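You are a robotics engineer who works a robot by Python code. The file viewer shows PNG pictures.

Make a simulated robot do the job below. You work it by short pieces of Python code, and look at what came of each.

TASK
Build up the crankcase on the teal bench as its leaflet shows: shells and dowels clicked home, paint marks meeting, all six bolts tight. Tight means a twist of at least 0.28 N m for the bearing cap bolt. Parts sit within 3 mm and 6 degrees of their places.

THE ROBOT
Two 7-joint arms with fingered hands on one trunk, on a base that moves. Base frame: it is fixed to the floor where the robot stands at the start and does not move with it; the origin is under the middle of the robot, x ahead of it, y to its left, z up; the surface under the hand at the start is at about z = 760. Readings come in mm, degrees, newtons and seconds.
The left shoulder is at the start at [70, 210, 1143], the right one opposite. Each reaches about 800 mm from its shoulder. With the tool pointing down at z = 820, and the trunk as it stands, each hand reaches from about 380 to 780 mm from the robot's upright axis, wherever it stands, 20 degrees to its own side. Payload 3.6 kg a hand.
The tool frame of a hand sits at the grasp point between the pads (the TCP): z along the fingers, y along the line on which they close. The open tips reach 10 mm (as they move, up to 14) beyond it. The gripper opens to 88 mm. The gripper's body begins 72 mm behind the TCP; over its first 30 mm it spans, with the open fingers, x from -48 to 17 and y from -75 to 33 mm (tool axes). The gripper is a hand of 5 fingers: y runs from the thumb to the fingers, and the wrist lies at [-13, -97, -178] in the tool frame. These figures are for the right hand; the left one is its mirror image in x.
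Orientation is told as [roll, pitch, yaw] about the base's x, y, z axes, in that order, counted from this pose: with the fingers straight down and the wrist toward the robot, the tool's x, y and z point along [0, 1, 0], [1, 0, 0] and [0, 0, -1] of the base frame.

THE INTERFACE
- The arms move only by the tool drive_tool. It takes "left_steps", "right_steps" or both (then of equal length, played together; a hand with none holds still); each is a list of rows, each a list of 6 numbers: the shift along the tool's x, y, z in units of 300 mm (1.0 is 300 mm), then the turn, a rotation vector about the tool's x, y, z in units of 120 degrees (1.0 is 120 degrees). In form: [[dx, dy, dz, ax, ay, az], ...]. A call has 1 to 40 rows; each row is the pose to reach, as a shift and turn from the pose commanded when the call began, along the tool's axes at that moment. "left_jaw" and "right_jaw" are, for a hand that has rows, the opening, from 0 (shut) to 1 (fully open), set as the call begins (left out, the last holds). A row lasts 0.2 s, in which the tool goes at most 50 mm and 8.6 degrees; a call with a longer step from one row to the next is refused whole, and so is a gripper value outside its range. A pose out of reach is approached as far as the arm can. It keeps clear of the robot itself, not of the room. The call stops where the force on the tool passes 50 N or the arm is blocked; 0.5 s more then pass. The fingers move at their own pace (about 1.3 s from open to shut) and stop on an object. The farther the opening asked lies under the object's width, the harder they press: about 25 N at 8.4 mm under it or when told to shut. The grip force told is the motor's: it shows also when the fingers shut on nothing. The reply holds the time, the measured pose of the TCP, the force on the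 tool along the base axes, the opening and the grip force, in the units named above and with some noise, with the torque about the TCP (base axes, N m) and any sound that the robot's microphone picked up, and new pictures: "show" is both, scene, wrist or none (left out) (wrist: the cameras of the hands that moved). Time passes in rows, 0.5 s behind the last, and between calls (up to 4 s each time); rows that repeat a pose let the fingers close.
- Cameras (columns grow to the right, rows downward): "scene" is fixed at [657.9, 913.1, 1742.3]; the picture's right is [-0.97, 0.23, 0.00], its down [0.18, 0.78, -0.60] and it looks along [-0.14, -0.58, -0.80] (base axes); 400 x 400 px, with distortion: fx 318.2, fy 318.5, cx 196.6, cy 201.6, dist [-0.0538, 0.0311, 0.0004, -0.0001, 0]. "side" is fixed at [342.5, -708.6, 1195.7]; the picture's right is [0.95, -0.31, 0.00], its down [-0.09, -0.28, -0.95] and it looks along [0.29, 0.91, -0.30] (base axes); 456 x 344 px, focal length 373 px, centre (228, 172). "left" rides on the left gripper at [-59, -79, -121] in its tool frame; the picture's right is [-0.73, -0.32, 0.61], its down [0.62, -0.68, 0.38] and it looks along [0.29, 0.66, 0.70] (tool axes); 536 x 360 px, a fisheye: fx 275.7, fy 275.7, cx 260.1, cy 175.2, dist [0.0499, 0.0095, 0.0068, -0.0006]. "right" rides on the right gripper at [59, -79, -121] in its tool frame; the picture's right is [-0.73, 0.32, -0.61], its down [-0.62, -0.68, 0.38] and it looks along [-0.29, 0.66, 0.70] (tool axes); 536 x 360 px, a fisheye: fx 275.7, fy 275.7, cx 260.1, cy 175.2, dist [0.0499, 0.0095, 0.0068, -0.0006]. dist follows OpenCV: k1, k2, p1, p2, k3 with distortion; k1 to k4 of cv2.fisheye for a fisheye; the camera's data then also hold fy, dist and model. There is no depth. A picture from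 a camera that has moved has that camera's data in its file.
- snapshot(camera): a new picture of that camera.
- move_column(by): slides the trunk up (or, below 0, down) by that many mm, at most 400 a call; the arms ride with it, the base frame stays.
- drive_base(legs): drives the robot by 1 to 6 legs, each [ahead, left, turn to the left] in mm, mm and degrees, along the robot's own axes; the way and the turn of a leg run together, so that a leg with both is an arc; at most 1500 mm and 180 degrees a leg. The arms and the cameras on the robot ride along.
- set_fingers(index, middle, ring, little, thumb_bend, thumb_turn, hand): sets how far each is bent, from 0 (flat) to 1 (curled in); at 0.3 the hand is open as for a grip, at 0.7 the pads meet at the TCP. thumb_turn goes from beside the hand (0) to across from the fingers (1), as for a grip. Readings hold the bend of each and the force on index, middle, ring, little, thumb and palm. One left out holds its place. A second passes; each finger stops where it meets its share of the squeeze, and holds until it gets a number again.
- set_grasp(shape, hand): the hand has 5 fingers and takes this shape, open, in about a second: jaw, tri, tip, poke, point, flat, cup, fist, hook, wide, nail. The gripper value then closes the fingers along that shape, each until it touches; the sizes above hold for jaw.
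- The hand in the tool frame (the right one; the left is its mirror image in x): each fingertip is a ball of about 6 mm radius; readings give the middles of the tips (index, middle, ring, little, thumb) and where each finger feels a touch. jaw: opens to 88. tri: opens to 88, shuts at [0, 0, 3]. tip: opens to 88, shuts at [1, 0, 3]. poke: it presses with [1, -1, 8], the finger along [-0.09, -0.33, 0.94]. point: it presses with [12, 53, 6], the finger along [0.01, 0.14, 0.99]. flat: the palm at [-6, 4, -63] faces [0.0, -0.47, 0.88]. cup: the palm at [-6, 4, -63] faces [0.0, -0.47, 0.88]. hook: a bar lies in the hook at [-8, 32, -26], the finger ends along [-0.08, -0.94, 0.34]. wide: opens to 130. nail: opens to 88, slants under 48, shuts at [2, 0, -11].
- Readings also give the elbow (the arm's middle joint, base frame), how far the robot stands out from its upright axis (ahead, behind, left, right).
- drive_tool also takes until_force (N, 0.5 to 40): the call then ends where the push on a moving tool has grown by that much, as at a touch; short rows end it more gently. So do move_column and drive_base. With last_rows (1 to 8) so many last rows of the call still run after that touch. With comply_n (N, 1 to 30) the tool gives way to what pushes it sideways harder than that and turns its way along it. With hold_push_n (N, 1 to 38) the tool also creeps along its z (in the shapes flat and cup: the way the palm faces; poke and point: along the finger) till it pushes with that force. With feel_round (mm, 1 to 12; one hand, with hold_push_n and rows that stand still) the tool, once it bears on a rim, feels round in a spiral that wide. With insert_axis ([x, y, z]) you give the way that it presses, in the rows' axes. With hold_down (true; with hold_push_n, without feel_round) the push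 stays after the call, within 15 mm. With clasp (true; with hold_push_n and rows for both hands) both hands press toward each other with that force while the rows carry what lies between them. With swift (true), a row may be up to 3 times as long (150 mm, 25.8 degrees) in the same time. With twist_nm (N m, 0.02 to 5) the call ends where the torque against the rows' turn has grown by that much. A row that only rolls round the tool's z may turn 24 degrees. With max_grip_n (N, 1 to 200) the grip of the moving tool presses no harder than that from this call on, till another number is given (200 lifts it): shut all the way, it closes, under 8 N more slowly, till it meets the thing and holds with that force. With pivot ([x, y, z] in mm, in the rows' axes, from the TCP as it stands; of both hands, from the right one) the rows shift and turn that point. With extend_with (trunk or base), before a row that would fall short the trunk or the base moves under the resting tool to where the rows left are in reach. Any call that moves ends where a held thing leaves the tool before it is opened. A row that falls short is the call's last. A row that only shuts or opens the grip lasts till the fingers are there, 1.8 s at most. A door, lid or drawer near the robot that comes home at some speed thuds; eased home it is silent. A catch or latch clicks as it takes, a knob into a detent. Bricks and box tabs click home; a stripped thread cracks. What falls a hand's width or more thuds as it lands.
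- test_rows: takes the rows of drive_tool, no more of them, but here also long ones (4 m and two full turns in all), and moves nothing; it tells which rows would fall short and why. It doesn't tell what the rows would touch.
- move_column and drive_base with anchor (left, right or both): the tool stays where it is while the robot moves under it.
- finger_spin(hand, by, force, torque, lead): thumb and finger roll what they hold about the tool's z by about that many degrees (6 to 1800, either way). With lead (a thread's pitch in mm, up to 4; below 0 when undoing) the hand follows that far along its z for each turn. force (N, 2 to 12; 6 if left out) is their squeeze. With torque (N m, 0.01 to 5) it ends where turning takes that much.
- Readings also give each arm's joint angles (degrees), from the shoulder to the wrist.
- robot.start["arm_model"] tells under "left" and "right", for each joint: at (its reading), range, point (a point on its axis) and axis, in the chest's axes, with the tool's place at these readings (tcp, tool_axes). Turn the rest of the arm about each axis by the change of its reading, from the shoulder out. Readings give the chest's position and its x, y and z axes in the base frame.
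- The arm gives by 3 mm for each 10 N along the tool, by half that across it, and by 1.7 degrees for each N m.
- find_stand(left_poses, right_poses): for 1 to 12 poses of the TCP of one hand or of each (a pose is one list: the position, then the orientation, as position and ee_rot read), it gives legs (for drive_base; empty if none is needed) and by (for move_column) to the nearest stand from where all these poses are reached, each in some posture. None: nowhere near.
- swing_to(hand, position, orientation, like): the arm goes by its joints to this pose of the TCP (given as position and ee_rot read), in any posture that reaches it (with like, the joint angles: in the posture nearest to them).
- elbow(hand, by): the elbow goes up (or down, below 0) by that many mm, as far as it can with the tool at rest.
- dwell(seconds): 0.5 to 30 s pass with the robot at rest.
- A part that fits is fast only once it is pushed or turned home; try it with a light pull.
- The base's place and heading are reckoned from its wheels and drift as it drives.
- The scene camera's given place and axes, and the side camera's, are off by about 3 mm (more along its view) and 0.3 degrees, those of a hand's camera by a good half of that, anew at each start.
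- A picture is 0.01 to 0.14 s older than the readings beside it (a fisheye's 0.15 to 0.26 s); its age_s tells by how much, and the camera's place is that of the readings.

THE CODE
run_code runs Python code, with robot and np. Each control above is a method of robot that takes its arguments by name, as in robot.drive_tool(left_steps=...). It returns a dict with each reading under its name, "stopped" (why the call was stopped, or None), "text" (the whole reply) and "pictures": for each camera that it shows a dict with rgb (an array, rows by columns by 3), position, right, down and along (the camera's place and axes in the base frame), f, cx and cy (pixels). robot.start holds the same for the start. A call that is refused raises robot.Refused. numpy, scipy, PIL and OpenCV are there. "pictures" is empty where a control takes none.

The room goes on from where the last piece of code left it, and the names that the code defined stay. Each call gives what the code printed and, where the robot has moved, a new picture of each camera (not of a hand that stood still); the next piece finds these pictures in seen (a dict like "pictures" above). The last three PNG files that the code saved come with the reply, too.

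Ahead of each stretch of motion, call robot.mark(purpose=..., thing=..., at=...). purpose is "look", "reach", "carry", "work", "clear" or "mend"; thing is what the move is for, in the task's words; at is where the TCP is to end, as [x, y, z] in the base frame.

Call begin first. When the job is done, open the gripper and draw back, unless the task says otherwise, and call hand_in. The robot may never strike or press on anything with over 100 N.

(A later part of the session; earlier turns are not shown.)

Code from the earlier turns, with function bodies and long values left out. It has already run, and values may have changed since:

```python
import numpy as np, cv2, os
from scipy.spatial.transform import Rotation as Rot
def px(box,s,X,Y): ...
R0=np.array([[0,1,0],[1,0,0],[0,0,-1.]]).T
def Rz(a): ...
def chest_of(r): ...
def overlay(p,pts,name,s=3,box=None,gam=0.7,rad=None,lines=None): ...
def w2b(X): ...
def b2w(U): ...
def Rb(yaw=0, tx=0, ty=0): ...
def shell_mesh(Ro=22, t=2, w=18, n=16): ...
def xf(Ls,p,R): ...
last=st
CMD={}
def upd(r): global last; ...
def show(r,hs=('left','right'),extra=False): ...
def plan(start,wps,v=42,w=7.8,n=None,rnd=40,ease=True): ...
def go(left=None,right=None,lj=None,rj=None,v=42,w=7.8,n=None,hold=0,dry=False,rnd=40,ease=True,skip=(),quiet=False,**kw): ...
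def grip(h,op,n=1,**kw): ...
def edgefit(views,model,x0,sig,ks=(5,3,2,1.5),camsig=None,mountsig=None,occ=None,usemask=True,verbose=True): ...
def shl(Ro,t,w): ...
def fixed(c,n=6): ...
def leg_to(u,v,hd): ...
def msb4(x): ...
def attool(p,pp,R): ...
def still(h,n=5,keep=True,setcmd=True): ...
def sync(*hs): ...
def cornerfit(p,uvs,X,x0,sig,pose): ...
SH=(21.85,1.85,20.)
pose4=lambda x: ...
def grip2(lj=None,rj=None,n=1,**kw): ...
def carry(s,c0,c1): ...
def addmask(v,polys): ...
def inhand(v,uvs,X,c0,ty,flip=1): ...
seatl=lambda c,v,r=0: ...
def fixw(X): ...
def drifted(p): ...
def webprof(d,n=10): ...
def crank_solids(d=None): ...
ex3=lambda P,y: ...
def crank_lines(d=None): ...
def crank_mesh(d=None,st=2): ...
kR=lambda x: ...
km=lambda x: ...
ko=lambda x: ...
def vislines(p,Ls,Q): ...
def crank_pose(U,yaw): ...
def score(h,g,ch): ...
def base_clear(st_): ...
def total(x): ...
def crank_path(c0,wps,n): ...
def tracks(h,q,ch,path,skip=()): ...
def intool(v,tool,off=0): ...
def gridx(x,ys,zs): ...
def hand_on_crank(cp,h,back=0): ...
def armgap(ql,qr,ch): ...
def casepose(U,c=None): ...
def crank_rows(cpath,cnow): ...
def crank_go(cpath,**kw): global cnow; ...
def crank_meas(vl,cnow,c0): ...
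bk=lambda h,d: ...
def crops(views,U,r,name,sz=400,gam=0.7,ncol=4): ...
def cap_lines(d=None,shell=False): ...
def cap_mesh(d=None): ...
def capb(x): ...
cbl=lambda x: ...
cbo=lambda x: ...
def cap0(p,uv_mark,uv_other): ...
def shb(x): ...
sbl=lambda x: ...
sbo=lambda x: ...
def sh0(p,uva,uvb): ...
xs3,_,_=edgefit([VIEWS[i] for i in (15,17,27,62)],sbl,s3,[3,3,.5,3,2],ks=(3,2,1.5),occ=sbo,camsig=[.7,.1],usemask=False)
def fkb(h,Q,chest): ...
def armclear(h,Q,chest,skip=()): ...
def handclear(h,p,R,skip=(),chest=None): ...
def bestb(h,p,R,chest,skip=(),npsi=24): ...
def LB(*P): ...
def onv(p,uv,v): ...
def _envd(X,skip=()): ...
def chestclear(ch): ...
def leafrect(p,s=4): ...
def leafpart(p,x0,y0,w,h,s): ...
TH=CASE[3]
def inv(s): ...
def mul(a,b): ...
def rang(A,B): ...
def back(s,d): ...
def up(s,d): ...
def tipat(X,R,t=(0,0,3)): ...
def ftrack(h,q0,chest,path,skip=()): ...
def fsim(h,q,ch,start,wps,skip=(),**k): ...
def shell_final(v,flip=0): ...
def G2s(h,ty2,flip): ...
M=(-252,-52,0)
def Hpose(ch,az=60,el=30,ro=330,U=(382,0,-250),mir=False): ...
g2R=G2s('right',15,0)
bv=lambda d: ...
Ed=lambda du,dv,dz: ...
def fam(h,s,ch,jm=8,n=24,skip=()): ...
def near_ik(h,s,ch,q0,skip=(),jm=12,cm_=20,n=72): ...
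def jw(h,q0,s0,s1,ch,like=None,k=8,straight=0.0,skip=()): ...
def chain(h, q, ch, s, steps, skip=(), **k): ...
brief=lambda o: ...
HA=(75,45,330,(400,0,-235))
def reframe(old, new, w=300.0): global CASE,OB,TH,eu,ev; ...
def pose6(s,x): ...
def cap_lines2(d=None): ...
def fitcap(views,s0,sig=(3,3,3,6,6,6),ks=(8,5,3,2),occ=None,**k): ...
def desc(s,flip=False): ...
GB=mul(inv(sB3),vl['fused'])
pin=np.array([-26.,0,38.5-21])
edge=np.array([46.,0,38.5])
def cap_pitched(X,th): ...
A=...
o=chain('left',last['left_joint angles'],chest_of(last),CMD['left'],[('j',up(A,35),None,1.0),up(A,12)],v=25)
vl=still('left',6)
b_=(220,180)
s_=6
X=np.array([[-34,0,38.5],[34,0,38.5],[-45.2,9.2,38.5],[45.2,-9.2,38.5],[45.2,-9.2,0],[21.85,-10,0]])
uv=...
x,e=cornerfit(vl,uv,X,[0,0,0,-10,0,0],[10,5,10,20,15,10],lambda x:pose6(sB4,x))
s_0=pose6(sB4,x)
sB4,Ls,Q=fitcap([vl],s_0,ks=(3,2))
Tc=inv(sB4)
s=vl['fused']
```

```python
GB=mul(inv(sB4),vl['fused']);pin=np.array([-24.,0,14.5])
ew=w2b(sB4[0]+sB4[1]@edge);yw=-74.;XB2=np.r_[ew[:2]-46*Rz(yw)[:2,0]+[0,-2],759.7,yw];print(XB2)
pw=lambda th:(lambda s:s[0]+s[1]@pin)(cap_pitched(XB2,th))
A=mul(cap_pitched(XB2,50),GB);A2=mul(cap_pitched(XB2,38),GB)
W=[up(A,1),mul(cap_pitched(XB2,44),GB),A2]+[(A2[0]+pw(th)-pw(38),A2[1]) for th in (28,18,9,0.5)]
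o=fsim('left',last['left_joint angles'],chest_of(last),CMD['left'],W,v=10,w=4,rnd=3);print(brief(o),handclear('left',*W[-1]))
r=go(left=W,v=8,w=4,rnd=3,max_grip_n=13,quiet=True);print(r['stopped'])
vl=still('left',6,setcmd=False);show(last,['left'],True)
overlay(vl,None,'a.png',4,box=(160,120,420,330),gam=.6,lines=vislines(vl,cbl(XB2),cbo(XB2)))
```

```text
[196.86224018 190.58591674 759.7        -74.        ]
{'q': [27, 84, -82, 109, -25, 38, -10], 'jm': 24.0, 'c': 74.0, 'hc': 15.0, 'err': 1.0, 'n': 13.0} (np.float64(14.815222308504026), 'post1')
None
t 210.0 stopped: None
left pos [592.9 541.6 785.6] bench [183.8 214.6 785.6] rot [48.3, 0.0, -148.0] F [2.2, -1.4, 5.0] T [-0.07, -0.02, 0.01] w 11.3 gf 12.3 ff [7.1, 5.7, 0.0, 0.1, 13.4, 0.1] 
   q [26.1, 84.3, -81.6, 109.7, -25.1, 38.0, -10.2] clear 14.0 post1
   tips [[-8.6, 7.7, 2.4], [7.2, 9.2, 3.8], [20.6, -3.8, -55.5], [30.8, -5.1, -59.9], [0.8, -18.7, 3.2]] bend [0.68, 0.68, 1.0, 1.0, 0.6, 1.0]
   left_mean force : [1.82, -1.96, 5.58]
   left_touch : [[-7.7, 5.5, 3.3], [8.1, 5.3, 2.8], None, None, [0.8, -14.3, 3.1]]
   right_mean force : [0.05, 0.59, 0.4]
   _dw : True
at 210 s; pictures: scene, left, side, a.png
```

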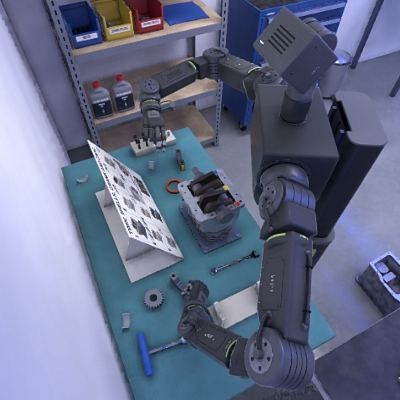

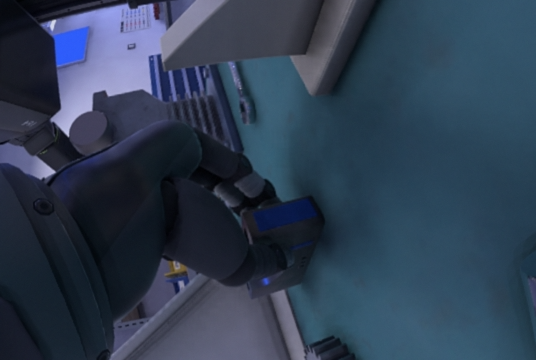

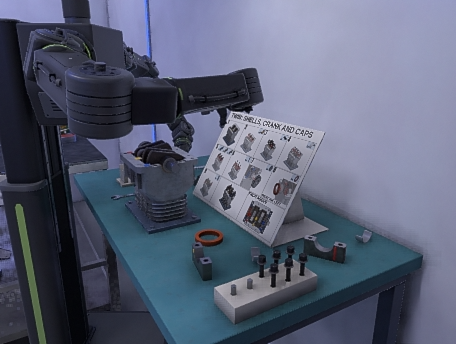

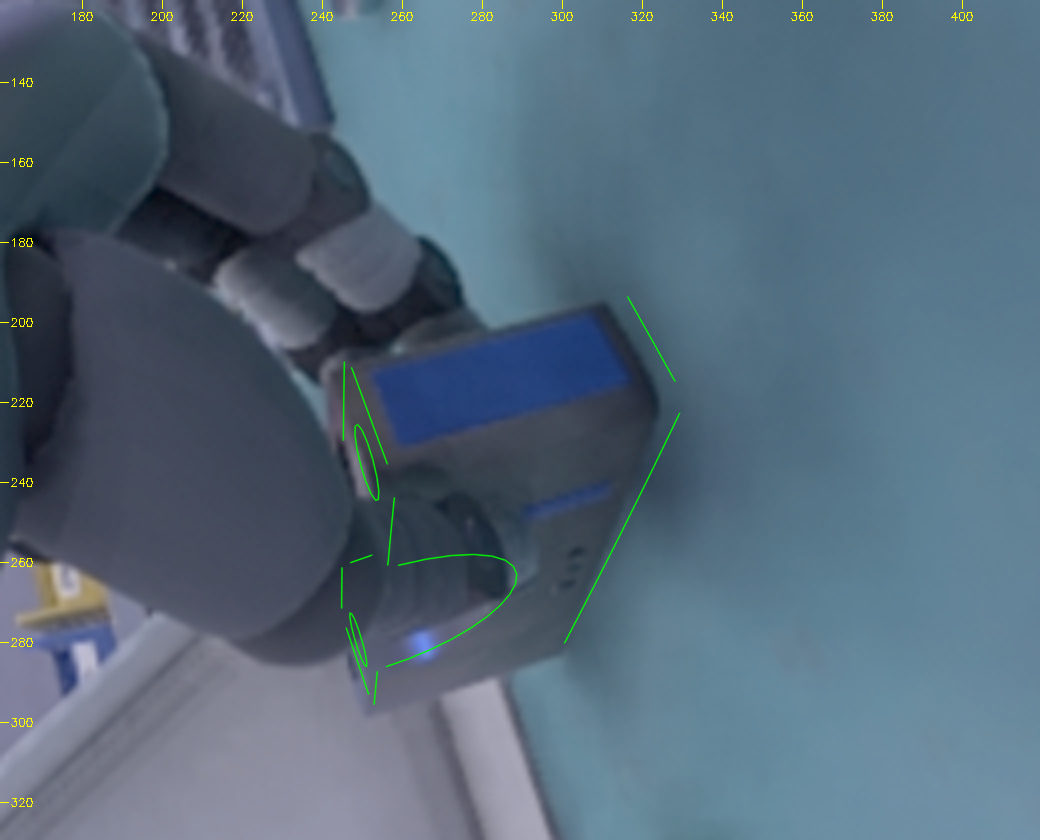

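```python
robot.mark(purpose='clear',thing='blue bearing cap',at=[float(x) for x in CMD['left'][0]+[0,0,60]])
grip('left',0.45)
S3=shb(xs3*[1,1,1,1,0]);P1=tipat(S3[0]+[0,0,-4],Rb(xs3[3],0,48));G1=mul(inv(S3),P1)
pre=up(back(P1,40),12)
robot.mark(purpose='reach',thing='silver bearing shell',at=[float(x) for x in P1[0]])
W=[up(back(CMD['left'],15),40),(b2w([290,225,850]),pre[1]),pre]
o=fsim('left',last['left_joint angles'],chest_of(last),CMD['left'],W);print(brief(o))
go(left=W,rnd=25,lj=0.8,quiet=True)
upd(robot.set_grasp(shape='tip',hand='left'))
vl=still('left',6);show(last,['left'],True)
xsn,_,_=edgefit([vl],sbl,xs3,[3,3,.7,2,1],ks=(6,4,3,2),occ=sbo);print(xsn-xs3)
overlay(vl,None,'a.png',4,box=(200,120,460,330),gam=.6,lines=vislines(vl,sbl(xsn),sbo(xsn)))
s1=drifted(fixed('scene'));overlay(s1,None,'b.png',7,box=(110,260,240,350),lines=vislines(s1,cbl(XB2),cbo(XB2)))
```

```text
t 212.8 stopped: None
left pos [594.  540.8 786. ] bench [184.7 213.5 786. ] rot [48.2, 0.0, -148.0] F [-0.5, 0.4, -0.7] T [0.02, -0.02, 0.02] w 40.0 gf 0.1 ff [0.0, 0.1, 0.1, 0.0, 0.0, 0.0] 
   q [26.2, 84.5, -81.5, 110.0, -25.5, 37.9, -9.6] clear 16.0 post1
   tips [[-6.5, 26.2, 3.2], [6.8, 24.4, 2.2], [21.8, -6.0, -46.8], [31.2, -7.1, -53.2], [-0.4, -27.1, 1.3]] bend [0.52, 0.53, 0.95, 0.97, 0.51, 1.0]
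   left_mean force : [0.13, -0.15, 0.19]
   right_mean force : [0.11, 0.04, 0.24]
   left joints allow a turn about the tool's z of : [110.0, -210.0]
{'q': [52, 85, -99, 106, 43, 12, -39], 'jm': 22.0, 'c': 86.0, 'hc': 19.0, 'err': 0.5, 'n': 11.0}
t 217.4 stopped: None
left pos [767.4 589.2 818.7] bench [364.4 224.1 818.7] rot [48.3, -0.1, -98.5] F [-0.2, -0.8, -0.3] T [-0.01, 0.01, -0.01] w 76.9 gf 0.0 ff [0.0, 0.0, 0.0, 0.1, 0.0, 0.1] 
   q [52.1, 85.3, -99.2, 106.8, 44.2, 12.2, -40.3] clear 49.0 twr
   tips [[-0.6, 48.9, 3.0], [6.3, -2.4, -38.9], [21.6, -5.5, -45.6], [29.9, -6.4, -52.3], [-0.8, -49.9, 1.4]] bend [0.31, 0.93, 0.95, 0.96, 0.33, 0.98]
   left_mean force : [0.17, -0.06, 0.05]
   right_mean force : [0.24, 0.33, -0.15]
   _dw : True
fit [ 3.9615e+02  2.1409e+02  7.6010e+02 -1.0955e+02  3.7000e-01] sd [0.68 0.69 0.5  0.6  0.61] [(92, 0.35)]
[ 2.00810638  0.40492524 -0.05777924  0.83748386  0.15624396]
at 226 s; pictures: scene, left, side, a.png, b.png
```

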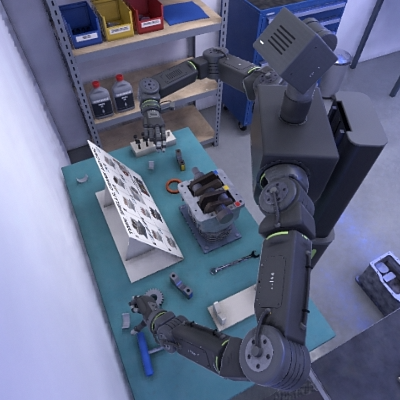

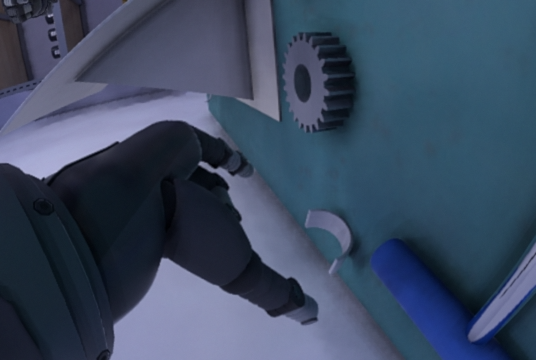

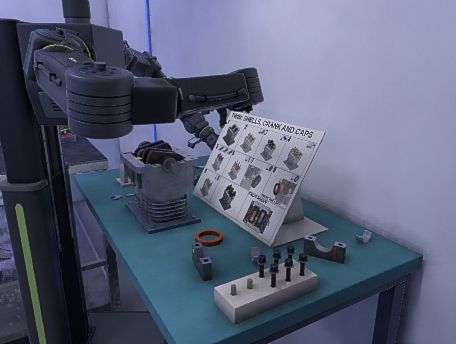

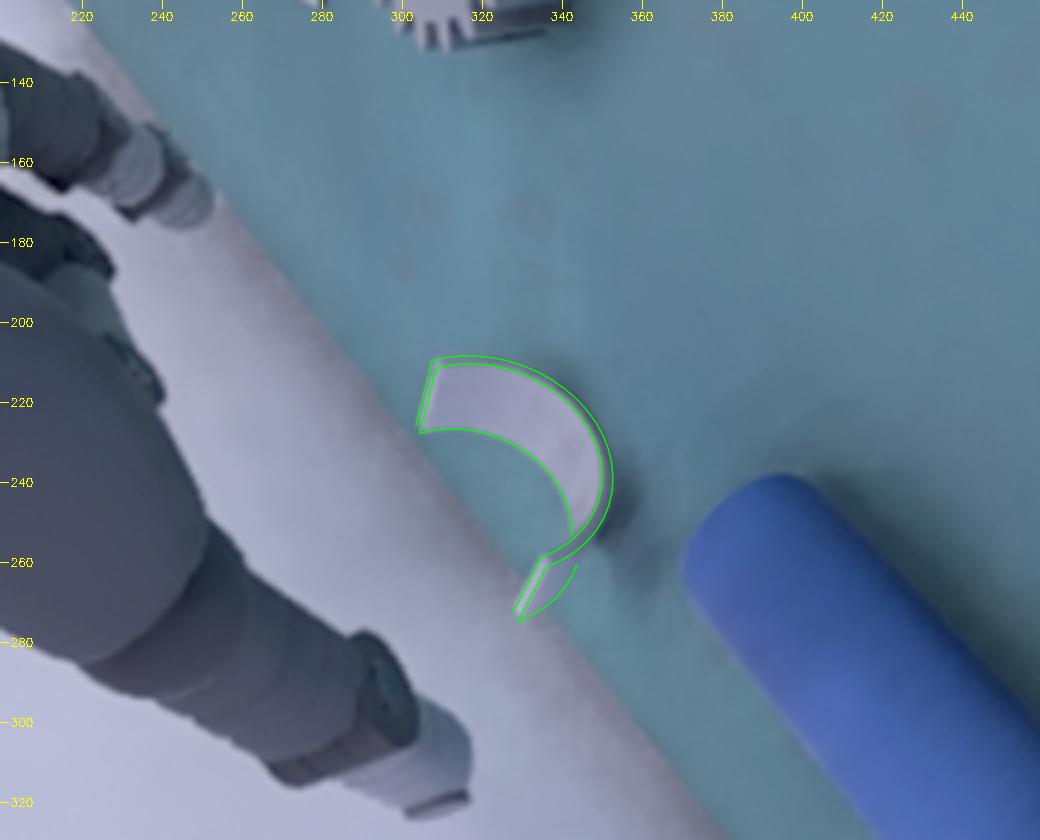

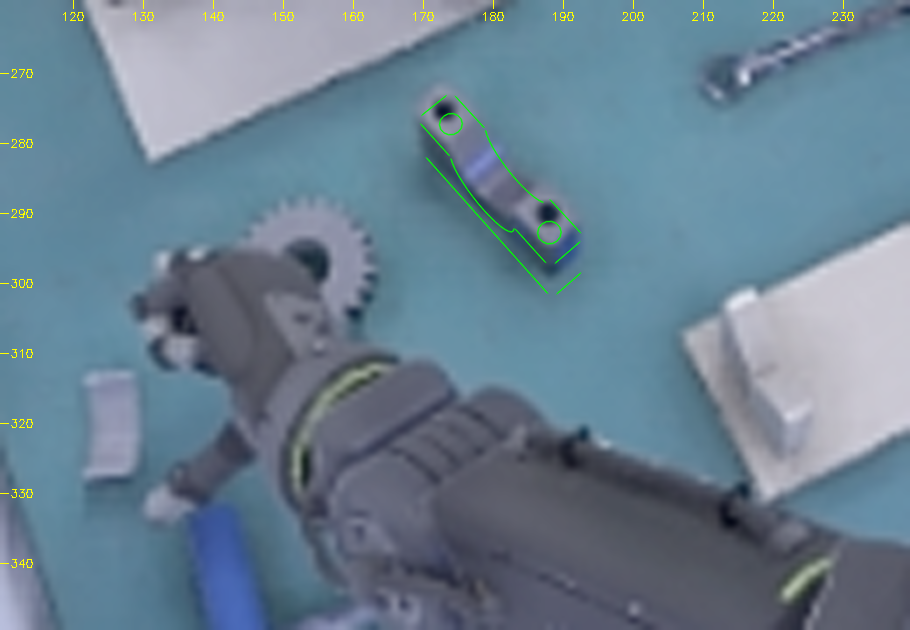

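```python
xs=np.r_[395.3,213.9,760,-109.9,0];S3=shb(xs)
P1=tipat(S3[0]+[0,0,-4],Rb(xs[3],0,48),(0,1.0,2.7))
go(left=[back(P1,14),P1],lj=0.68,v=14,rnd=8,quiet=True)
grip('left',0.33,max_grip_n=8)
vl=still('left',6,setcmd=False);show(last,['left'],True)
SM=shell_mesh(*(np.array(SH)-[.2,.4,.4]))
def fitshell(views,s0,sig=(2,2,2,3,4,4),ks=(5,3,2),occ=None,**k):
    m=lambda x:xf(shl(*SH),*pose6(s0,x))
    def o(x):
        p,R=pose6(s0,x);Q=SM@R.T+p
        return Q if occ is None else np.concatenate([Q,occ])
    x,_,_=edgefit(views,m,np.zeros(6),sig,ks=ks,occ=o,**k);s=pose6(s0,x);return s,m(x),o(x)
sS,Ls,Q=fitshell([vl],S3);desc(sS)
overlay(vl,None,'a.png',6,box=(220,140,380,300),gam=.6,lines=vislines(vl,Ls,Q))
```

```text
t 231.4 stopped: None
left pos [798.4 586.1 780. ] bench [394.  214.5 780. ] rot [48.1, 0.2, -97.4] F [0.4, -0.3, -0.3] T [0.0, -0.04, 0.03] w 36.8 gf 7.9 ff [7.3, 0.0, 0.0, 0.1, 7.4, 0.0] 
   q [54.0, 76.4, -103.5, 95.2, 48.0, 15.8, -42.2] clear 12.0 twr
   tips [[0.2, 23.2, 2.4], [7.3, -2.5, -46.6], [21.2, -5.9, -51.6], [30.1, -7.4, -55.8], [-0.7, -26.6, 2.6]] bend [0.54, 0.98, 0.99, 1.0, 0.52, 1.0]
   left_mean force : [0.4, 0.21, -0.05]
   left_touch : [[-0.3, 19.0, 3.4], None, None, None, [0.9, -24.0, 2.8]]
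   right_mean force : [-0.17, -0.01, -0.08]
   left joints allow a turn about the tool's z of : [30.0, -220.0]
t 231.9 stopped: None
left pos [798.4 586.1 780. ] bench [394.  214.5 780. ] rot [48.1, 0.2, -97.4] F [0.0, 0.4, 1.1] T [-0.01, 0.02, 0.01] w 36.6 gf 7.9 ff [7.3, 0.0, 0.1, 0.0, 7.6, 0.1] 
   q [54.0, 76.4, -103.5, 95.2, 48.0, 15.8, -42.2] clear 12.0 twr
   tips [[0.2, 23.2, 2.4], [6.6, -2.1, -48.2], [21.0, -6.2, -53.5], [29.6, -6.2, -57.9], [0.9, -27.8, 1.7]] bend [0.54, 1.0, 1.0, 1.0, 0.54, 1.0]
   left_mean force : [-0.74, 0.21, -0.25]
   left_touch : [[0.4, 19.1, 3.0], None, None, None, [0.6, -22.7, 1.9]]
   right_mean force : [-0.1, -0.22, -0.2]
   _dw : True
fit [-0.76  0.39  1.77  1.51  1.71  0.97] sd [0.87 1.33 0.62 0.85 1.51 0.6 ] [(50, 0.22)]
[395.9 214.5 783.6] yaw,pitch,roll [-108.9    1.7    1.5]
at 232 s; pictures: scene, left, side, a.png
```

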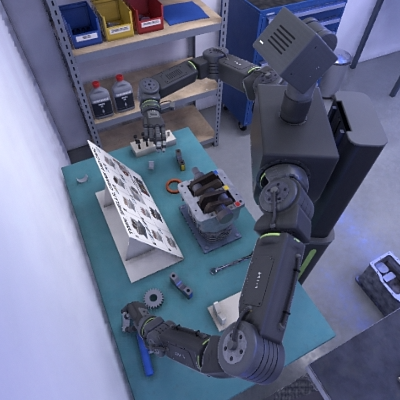

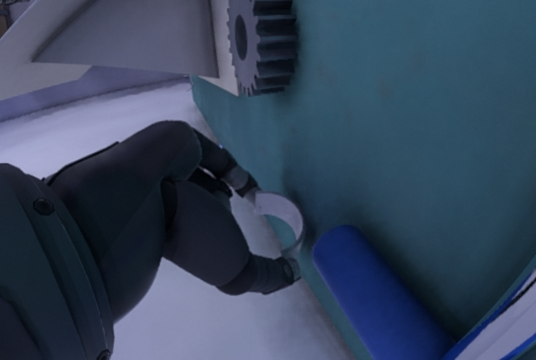

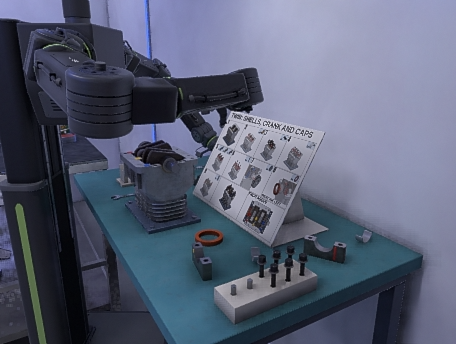

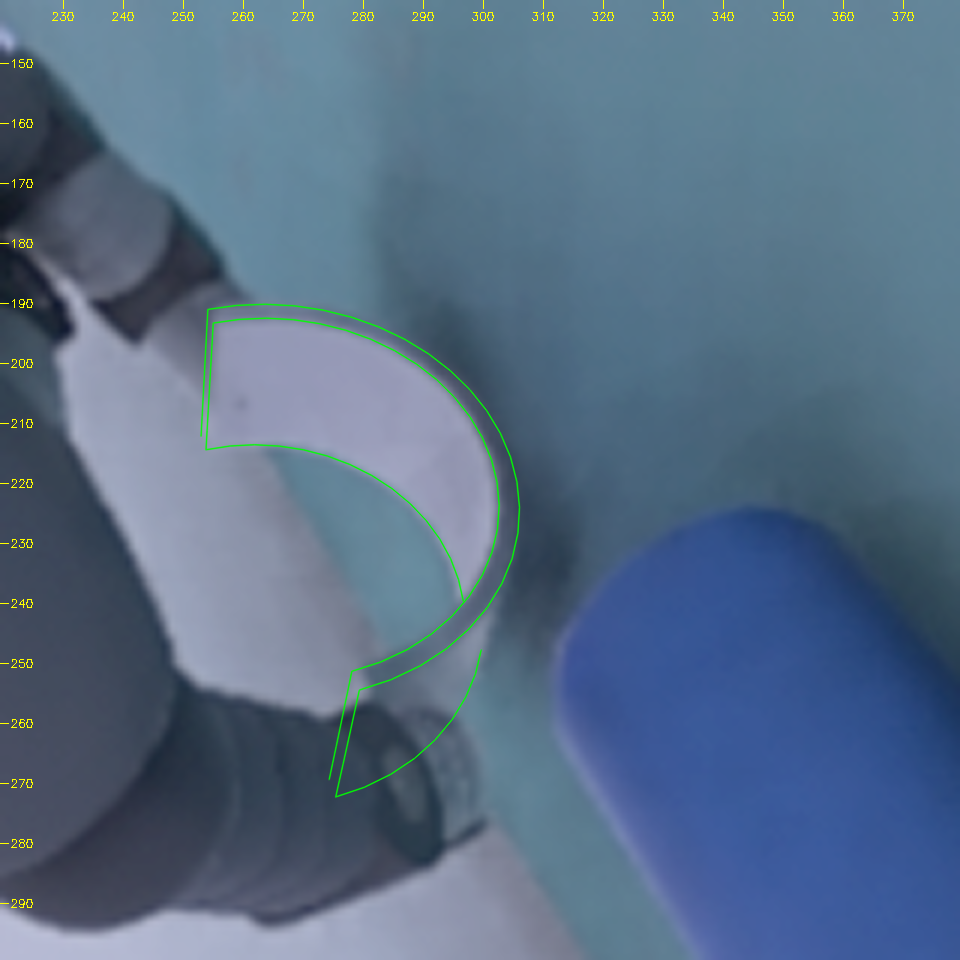

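```python
G1=mul(inv(sS),vl['fused'])
robot.mark(purpose='carry',thing='silver bearing shell',at=[float(x) for x in mul(Hpose((chest_of(last)[0]+[0,0,210],chest_of(last)[1]),*HA),G1)[0]])
r=upd(robot.move_column(by=1400-last['chest position'][2]));sync('left','right');show(r)
ch=chest_of(last);H=Hpose(ch,*HA);h1=mul(H,G1);h2=mul(H,g2R)
for like in (None,[-9,26,-29,117,143,-14,-49],[30,45,-80,113,60,40,30]):
    o1=chain('left',last['left_joint angles'],ch,CMD['left'],[(CMD['left'][0]+bv([-40,10,70]),CMD['left'][1]),('j',h1,like)]);print(brief(o1))
o2=fsim('right',last['right_joint angles'],ch,CMD['right'],[back(h2,45)]);print(brief(o2))
```

```text
t 235.1 stopped: None
left pos [798.6 585.5 988.8] bench [394.1 213.9 988.8] rot [48.1, 0.2, -97.4] F [-0.4, 0.3, 0.9] T [0.02, 0.04, 0.04] w 36.6 gf 8.5 ff [7.3, 0.1, 0.0, 0.0, 7.4, 0.0] 
   q [53.5, 76.5, -102.8, 95.2, 47.1, 15.6, -41.4] clear 61.0 wall
right pos [ 598.8  176.4 1262.4] bench [ 112.1 -143.6 1262.4] rot [-11.3, -37.7, 96.5] F [-0.9, -0.2, 0.6] T [0.01, 0.02, 0.03] w 43.9 gf 0.0 ff [0.0, 0.0, 0.0, 0.1, 0.0, 0.1] 
   q [68.7, 59.4, -73.3, 109.0, 151.1, -58.6, -88.1] clear 234.0 self
   left_touch : [[0.1, 19.2, 2.5], None, None, None, [0.2, -23.0, 2.3]]
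{'q': [45, 48, -98, 116, 88, 48, 31], 'jm': 28.0, 'c': 99.0, 'hc': 61.0, 'err': 1.0, 'n': 22.0}
{'q': [35, 48, -87, 116, 83, 41, 32], 'jm': 28.0, 'c': 99.0, 'hc': 38.0, 'err': 0.7, 'n': 22.0}
{'q': [44, 48, -98, 116, 87, 48, 31], 'jm': 28.0, 'c': 99.0, 'hc': 59.0, 'err': 1.0, 'n': 22.0}
{'q': [65, 53, -77, 108, 147, -52, -91], 'jm': 14.0, 'c': 253.0, 'hc': 219.0, 'err': 0.4, 'n': 4.0}
at 235 s; pictures: scene, right, left, side
```

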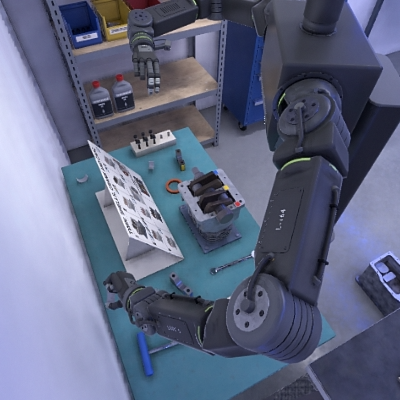

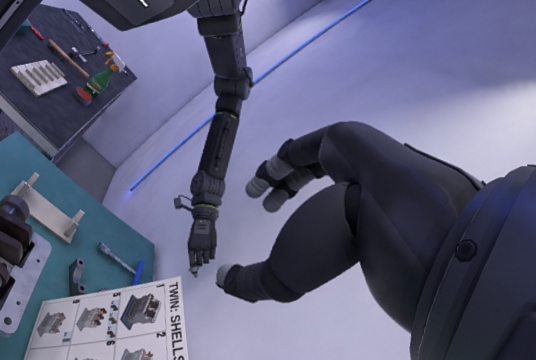

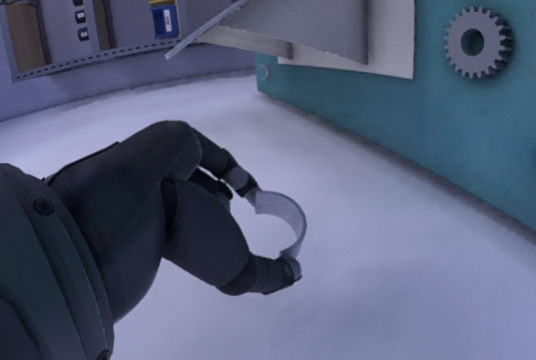

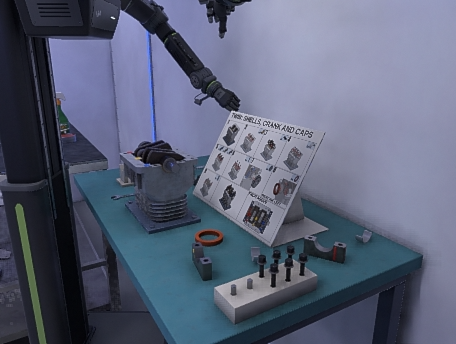

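```python
o1=chain('left',last['left_joint angles'],ch,CMD['left'],[(CMD['left'][0]+bv([-40,10,70]),CMD['left'][1]),('j',h1)])
go(left=o1['W'],right=[back(h2,45)],rj=0.45,quiet=True);show(last)
leg=leg_to(*M);print(leg)
r=upd(robot.drive_base(legs=[leg]));print(r['stopped'],r['robot x, y, heading'])
vl=still('left',6);vr=still('right',6);show(last,extra=True)
sS=mul(vl['fused'],inv(G1))
overlay(vl,None,'a.png',2.2,lines=vislines(vl,xf(shl(*SH),*sS),SM@sS[1].T+sS[0]))
overlay(vr,None,'b.png',2.2,lines=vislines(vr,xf(shl(*SH),*sS),SM@sS[1].T+sS[0]))
```

```text
t 240.5 stopped: None
left pos [ 619.5  260.2 1165.8] bench [ 150.1  -66.1 1165.8] rot [-93.3, -20.2, -8.8] F [0.8, -0.2, 0.1] T [0.04, 0.01, 0.0] w 36.6 gf 8.4 ff [7.2, 0.0, 0.0, 0.0, 7.3, 0.0] 
   q [44.7, 48.3, -99.0, 116.6, 86.8, 48.5, 31.5] clear 122.0 self
right pos [ 609.9  220.5 1212.8] bench [ 132.3 -102.8 1212.8] rot [-11.4, -37.8, 96.6] F [-0.4, 1.2, -1.0] T [0.02, 0.0, 0.02] w 39.3 gf 0.0 ff [0.0, 0.0, 0.0, 0.1, 0.1, 0.1] 
   q [61.2, 52.3, -72.7, 108.1, 143.8, -52.8, -88.5] clear 216.0 self
   left_touch : [[-0.2, 19.2, 3.5], None, None, None, [0.9, -22.6, 1.9]]
   left joints allow a turn about the tool's z of : [250.0, -210.0]
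   right joints allow a turn about the tool's z of : [50.0, -110.0]
[-9.65458086086924, -194.42099670996447, 29.741642678528777]
None [219.9, 187.1, 12.3]
t 243.1 stopped: None
left pos [ 610.1  273.8 1165.4] bench [ 143.8  -50.8 1165.4] rot [-93.3, -19.5, 21.0] F [-0.1, 0.0, -0.4] T [-0.02, 0.01, -0.04] w 36.2 gf 7.4 ff [7.0, 0.1, 0.0, 0.0, 7.1, 0.0] 
   q [44.6, 48.5, -98.9, 116.9, 87.3, 48.2, 31.4] clear 103.0 crk
   tips [[0.2, 21.6, 3.3], [6.9, -2.2, -50.2], [22.4, -4.6, -54.8], [30.6, -4.7, -59.4], [-0.3, -27.0, 2.8]] bend [0.55, 1.0, 1.0, 1.0, 0.52, 1.0]
right pos [ 621.8  233.2 1213.6] bench [ 146.6  -93.  1213.6] rot [-11.3, -37.7, 126.4] F [-0.4, -0.3, -0.1] T [-0.01, -0.05, 0.0] w 39.3 gf 0.0 ff [0.1, 0.1, 0.0, 0.0, 0.1, 0.0] 
   q [61.2, 52.3, -72.7, 108.1, 143.8, -52.8, -88.5] clear 175.0 sup2
   tips [[6.3, 24.5, 3.3], [-7.9, 26.1, 2.6], [-21.4, -6.6, -46.7], [-30.8, -7.7, -52.1], [0.4, -27.3, 2.5]] bend [0.52, 0.52, 0.95, 0.96, 0.51, 1.0]
   left_mean force : [-0.36, -0.38, -0.04]
   left_touch : [[0.2, 19.4, 2.9], None, None, None, [-0.3, -23.7, 1.9]]
   right_mean force : [0.12, 0.17, 0.42]
   _dw : True
at 243 s; pictures: scene, right, left, side, a.png, b.png
```

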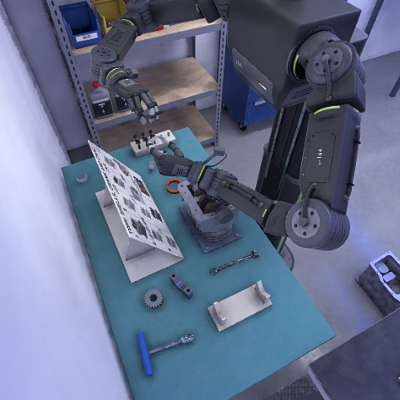

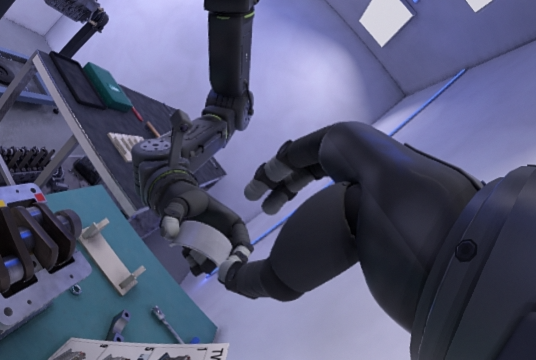

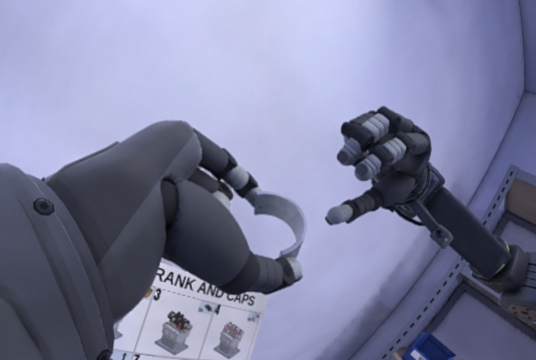

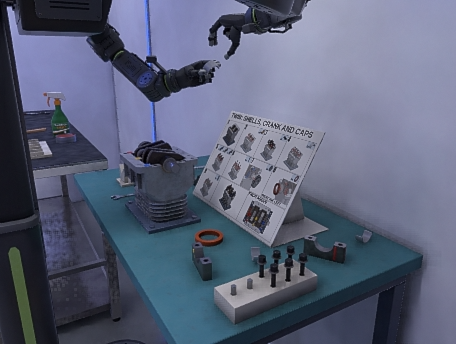

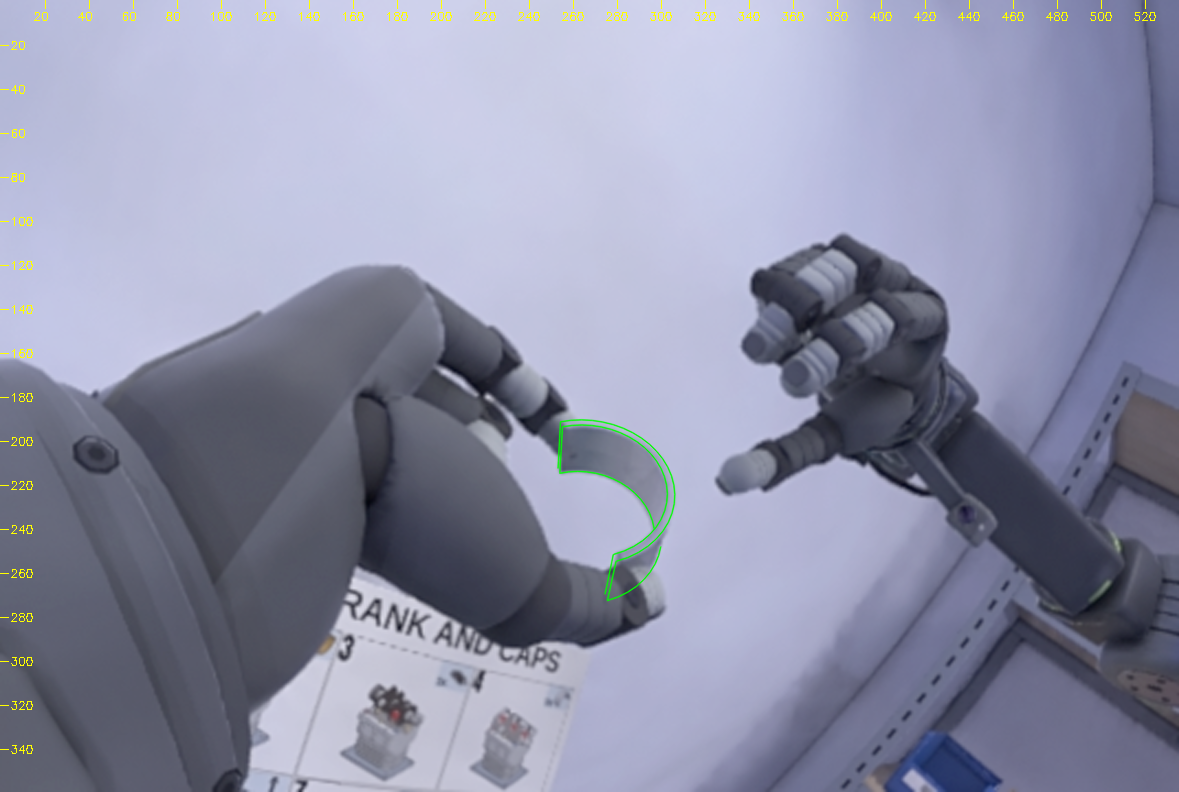

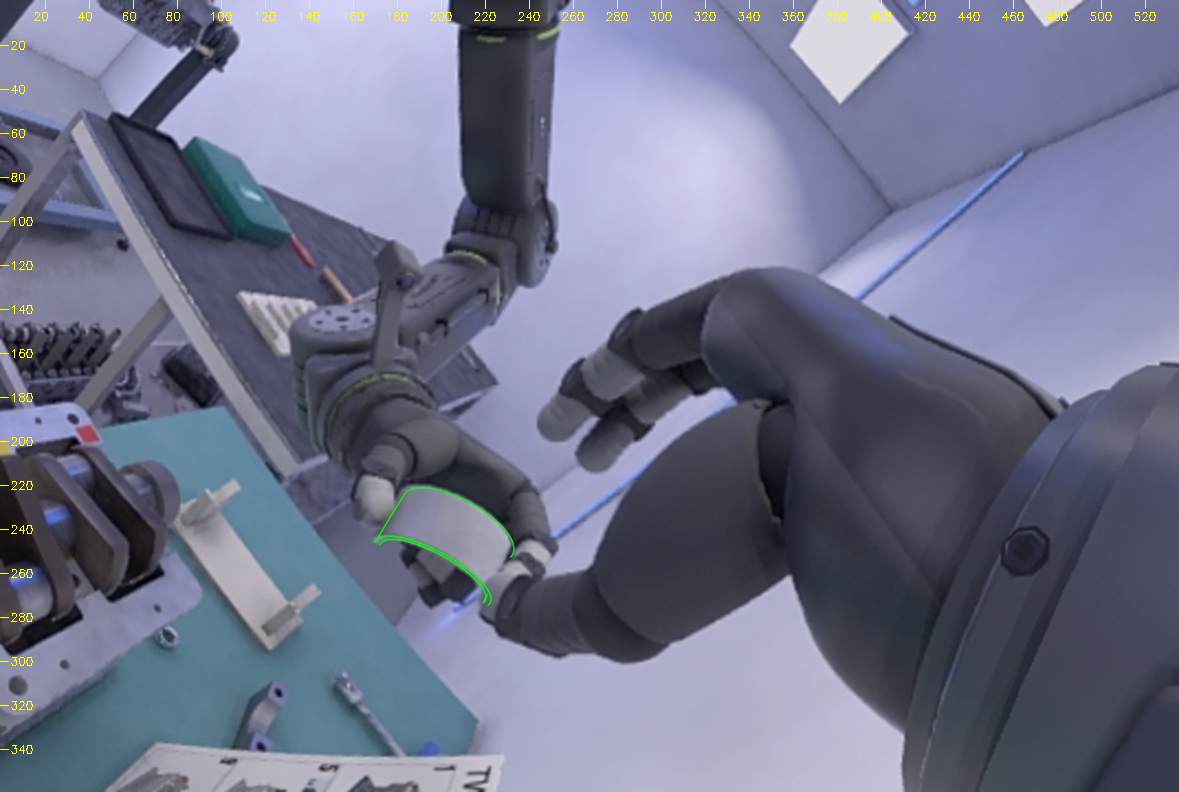

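```python
addmask(vl,[[(272,256),(300,252),(304,275),(290,290),(260,295)]]);addmask(vr,[[(217,262),(240,255),(245,295),(217,290)]])
sS,Ls,Q=fitshell([vl,vr],sS,ks=(3,2),camsig=[.6,.1])
sSr,Ls,Q=fitshell([vr],sS,sig=(1,1,1,1,1,1),ks=(3,2));print(mul(inv(vr['fused']),sS)[0].round(1),mul(inv(vr['fused']),sSr)[0].round(1))
for P,y0,y1 in crank_solids():
    if P[:,0].max()-P[:,0].min()>60:
        top=P[P[:,1]>0];top=top[np.argsort(top[:,0])];print(round(y0,1),round(y1,1),[round(float(np.interp(u,top[:,0],top[:,1])),1) for u in (-45,-35,-21,-14,-7,0,7,14,21,35,45)])
def G2s(h,ty2,flip,r=20.3):
    F=shell_final(0,flip);return mul(inv(F),tipat(F[0]+[0,0,r],Rb(90 if h=='right' else -90,0,ty2),(-.6 if h=='right' else .6,-.6,2.8)))
ch=chest_of(last)
for ty2 in (0,6):
    g=G2s('right',ty2,0);h2=mul(sS,g)
    o2=fsim('right',last['right_joint angles'],ch,CMD['right'],[back(h2,20),h2]);print(brief(o2),armgap(last['left_joint angles'],o2['q'],ch))
    for v in (-75,0,75):
        F=mul(shell_final(v),g);print('  ',v,brief(chain('right',o2['q'],ch,h2,[back(h2,30),('j',up(F,60)),up(F,16)])))
```

```text
fit [-0.57  0.01 -0.26  1.82  0.53 -1.18] sd [0.57 0.71 0.72 0.66 1.58 0.55] [(46, 0.19), (56, 0.41)]
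fit [-0.34 -0.27 -0.59  0.7   0.04 -0.05] sd [0.23 0.46 0.85 0.81 1.   0.6 ] [(56, 0.36)]
[-1.9  0.9 67.9] [-1.4  1.2 67.4]
12.0 25.0 [10.4, 18.6, 22.1, 23.7, 25.3, 26.8, 28.4, 30.0, 31.5, 34.7, 19.8]
50.0 63.0 [10.4, 18.6, 22.1, 23.7, 25.3, 26.8, 28.4, 30.0, 31.5, 34.7, 19.8]
-12.0 -25.0 [19.8, 34.7, 31.5, 30.0, 28.4, 26.8, 25.3, 23.7, 22.1, 18.6, 10.4]
-50.0 -63.0 [19.8, 34.7, 31.5, 30.0, 28.4, 26.8, 25.3, 23.7, 22.1, 18.6, 10.4]
{'q': [50, 53, -71, 115, 140, -35, -103], 'jm': 21.0, 'c': 179.0, 'hc': 179.0, 'err': 0.5, 'n': 4.0} 60.04247829775095
   -75 {'q': [53, 42, -107, 123, 39, -38, 4], 'jm': 14.0, 'c': 79.0, 'hc': 25.0, 'err': 0.6, 'n': 11.0}
   0 {'q': [54, 27, -108, 117, 36, -42, 15], 'jm': 21.0, 'c': 79.0, 'hc': 25.0, 'err': 0.7, 'n': 11.0}
   75 {'q': [59, 11, -112, 107, 36, -41, 25], 'jm': 23.0, 'c': 79.0, 'hc': 25.0, 'err': 1.0, 'n': 12.0}
{'q': [53, 51, -72, 111, 141, -41, -99], 'jm': 21.0, 'c': 176.0, 'hc': 175.0, 'err': 0.5, 'n': 4.0} 58.3349259927743
   -75 {'q': [59, 40, -111, 120, 51, -33, 2], 'jm': 17.0, 'c': 98.0, 'hc': 22.0, 'err': 0.6, 'n': 10.0}
   0 {'q': [60, 25, -112, 114, 46, -36, 15], 'jm': 22.0, 'c': 98.0, 'hc': 22.0, 'err': 0.5, 'n': 11.0}
   75 {'q': [64, 9, -115, 104, 47, -34, 25], 'jm': 22.0, 'c': 98.0, 'hc': 25.0, 'err': 0.7, 'n': 11.0}
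at 243 s; pictures: none, as the robot has not moved
```

```python
g2R=G2s('right',0,0);h2=mul(sS,g2R)
go(right=[back(h2,20),h2],v=16,rnd=10,quiet=True)
grip('right',0.04,max_grip_n=8)
vl=still('left',6,setcmd=False);vr=still('right',6,setcmd=False);show(last,extra=True)
Ti=inv(sS)
print([mul(Ti,(vr['fused'][0]+vr['fused'][1]@np.array(t),np.eye(3)))[0].round(1) for t in last['right_fingertips']])
overlay(vl,None,'a.png',6,box=(220,140,380,300),lines=vislines(vl,xf(shl(*SH),*sS),SM@sS[1].T+sS[0]))
overlay(vr,None,'b.png',6,box=(180,150,340,310),lines=vislines(vr,xf(shl(*SH),*sS),SM@sS[1].T+sS[0]))
```

```text
t 246.5 stopped: None
right pos [ 607.5  258.2 1177.1] bench [ 138.   -65.5 1177.1] rot [-28.2, -38.7, 128.5] F [-1.3, 1.2, -0.8] T [0.0, 0.0, 0.01] w 17.5 gf 8.2 ff [3.9, 3.6, 0.1, 0.1, 6.6, 0.0] 
   q [48.6, 53.0, -69.8, 115.4, 138.9, -35.5, -102.4] clear 179.0 self
   tips [[7.1, 11.4, 3.2], [-7.8, 13.2, 3.1], [-20.8, -6.1, -51.0], [-29.9, -6.2, -55.4], [-0.8, -16.4, 2.1]] bend [0.65, 0.65, 0.99, 1.0, 0.61, 1.0]
   left_mean force : [0.31, -0.23, -0.62]
   left_touch : [[-0.1, 19.1, 2.3], None, None, None, [0.6, -23.2, 1.9]]
   right_mean force : [-0.29, 0.27, 0.2]
   right_touch : [[6.8, 7.8, 1.6], [-6.6, 9.6, 3.5], None, None, [0.6, -11.5, 2.4]]
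   right joints allow a turn about the tool's z of : [90.0, -230.0]
t 247.0 stopped: None
left pos [ 610.2  273.5 1165.3] bench [ 143.8  -51.1 1165.3] rot [-93.3, -19.5, 21.0] F [-0.7, -0.7, 0.5] T [0.02, 0.0, -0.01] w 36.2 gf 7.6 ff [7.1, 0.0, 0.1, 0.1, 7.5, 0.1] 
   q [44.6, 48.4, -98.9, 116.9, 87.3, 48.2, 31.4] clear 103.0 crk
   tips [[0.2, 21.6, 3.3], [6.9, -2.2, -50.2], [22.4, -4.6, -54.8], [30.6, -4.7, -59.4], [0.4, -26.7, 2.2]] bend [0.55, 1.0, 1.0, 1.0, 0.54, 1.0]
right pos [ 607.6  258.2 1177. ] bench [ 138.1  -65.5 1177. ] rot [-28.2, -38.7, 128.5] F [0.3, 1.8, 0.9] T [0.01, 0.0, -0.01] w 15.9 gf 7.7 ff [3.5, 3.7, 0.0, 0.1, 6.5, 0.0] 
   q [48.6, 53.0, -69.8, 115.4, 138.9, -35.5, -102.4] clear 179.0 self
   tips [[7.2, 11.6, 4.3], [-7.8, 13.2, 3.1], [-21.3, -6.2, -53.8], [-31.1, -5.2, -59.6], [-0.8, -16.4, 2.1]] bend [0.64, 0.64, 1.0, 1.0, 0.61, 1.0]
   left_mean force : [0.57, -0.71, -0.3]
   left_touch : [[0.8, 19.0, 2.3], None, None, None, [0.8, -22.7, 2.6]]
   right_mean force : [-0.1, 0.63, 0.31]
   right_touch : [[7.7, 9.0, 1.9], [-6.7, 8.7, 2.4], None, None, [-0.4, -12.6, 2.6]]
   _dw : True
[array([ -7.9, -11.9, -18.5]), array([  7.1, -13.5, -19.7]), array([ 20.7,   5.8, -76.6]), array([ 30.5,   4.8, -82.4]), array([  0.2,  16.1, -20.7])]
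at 247 s; pictures: scene, right, side, a.png, b.png
```

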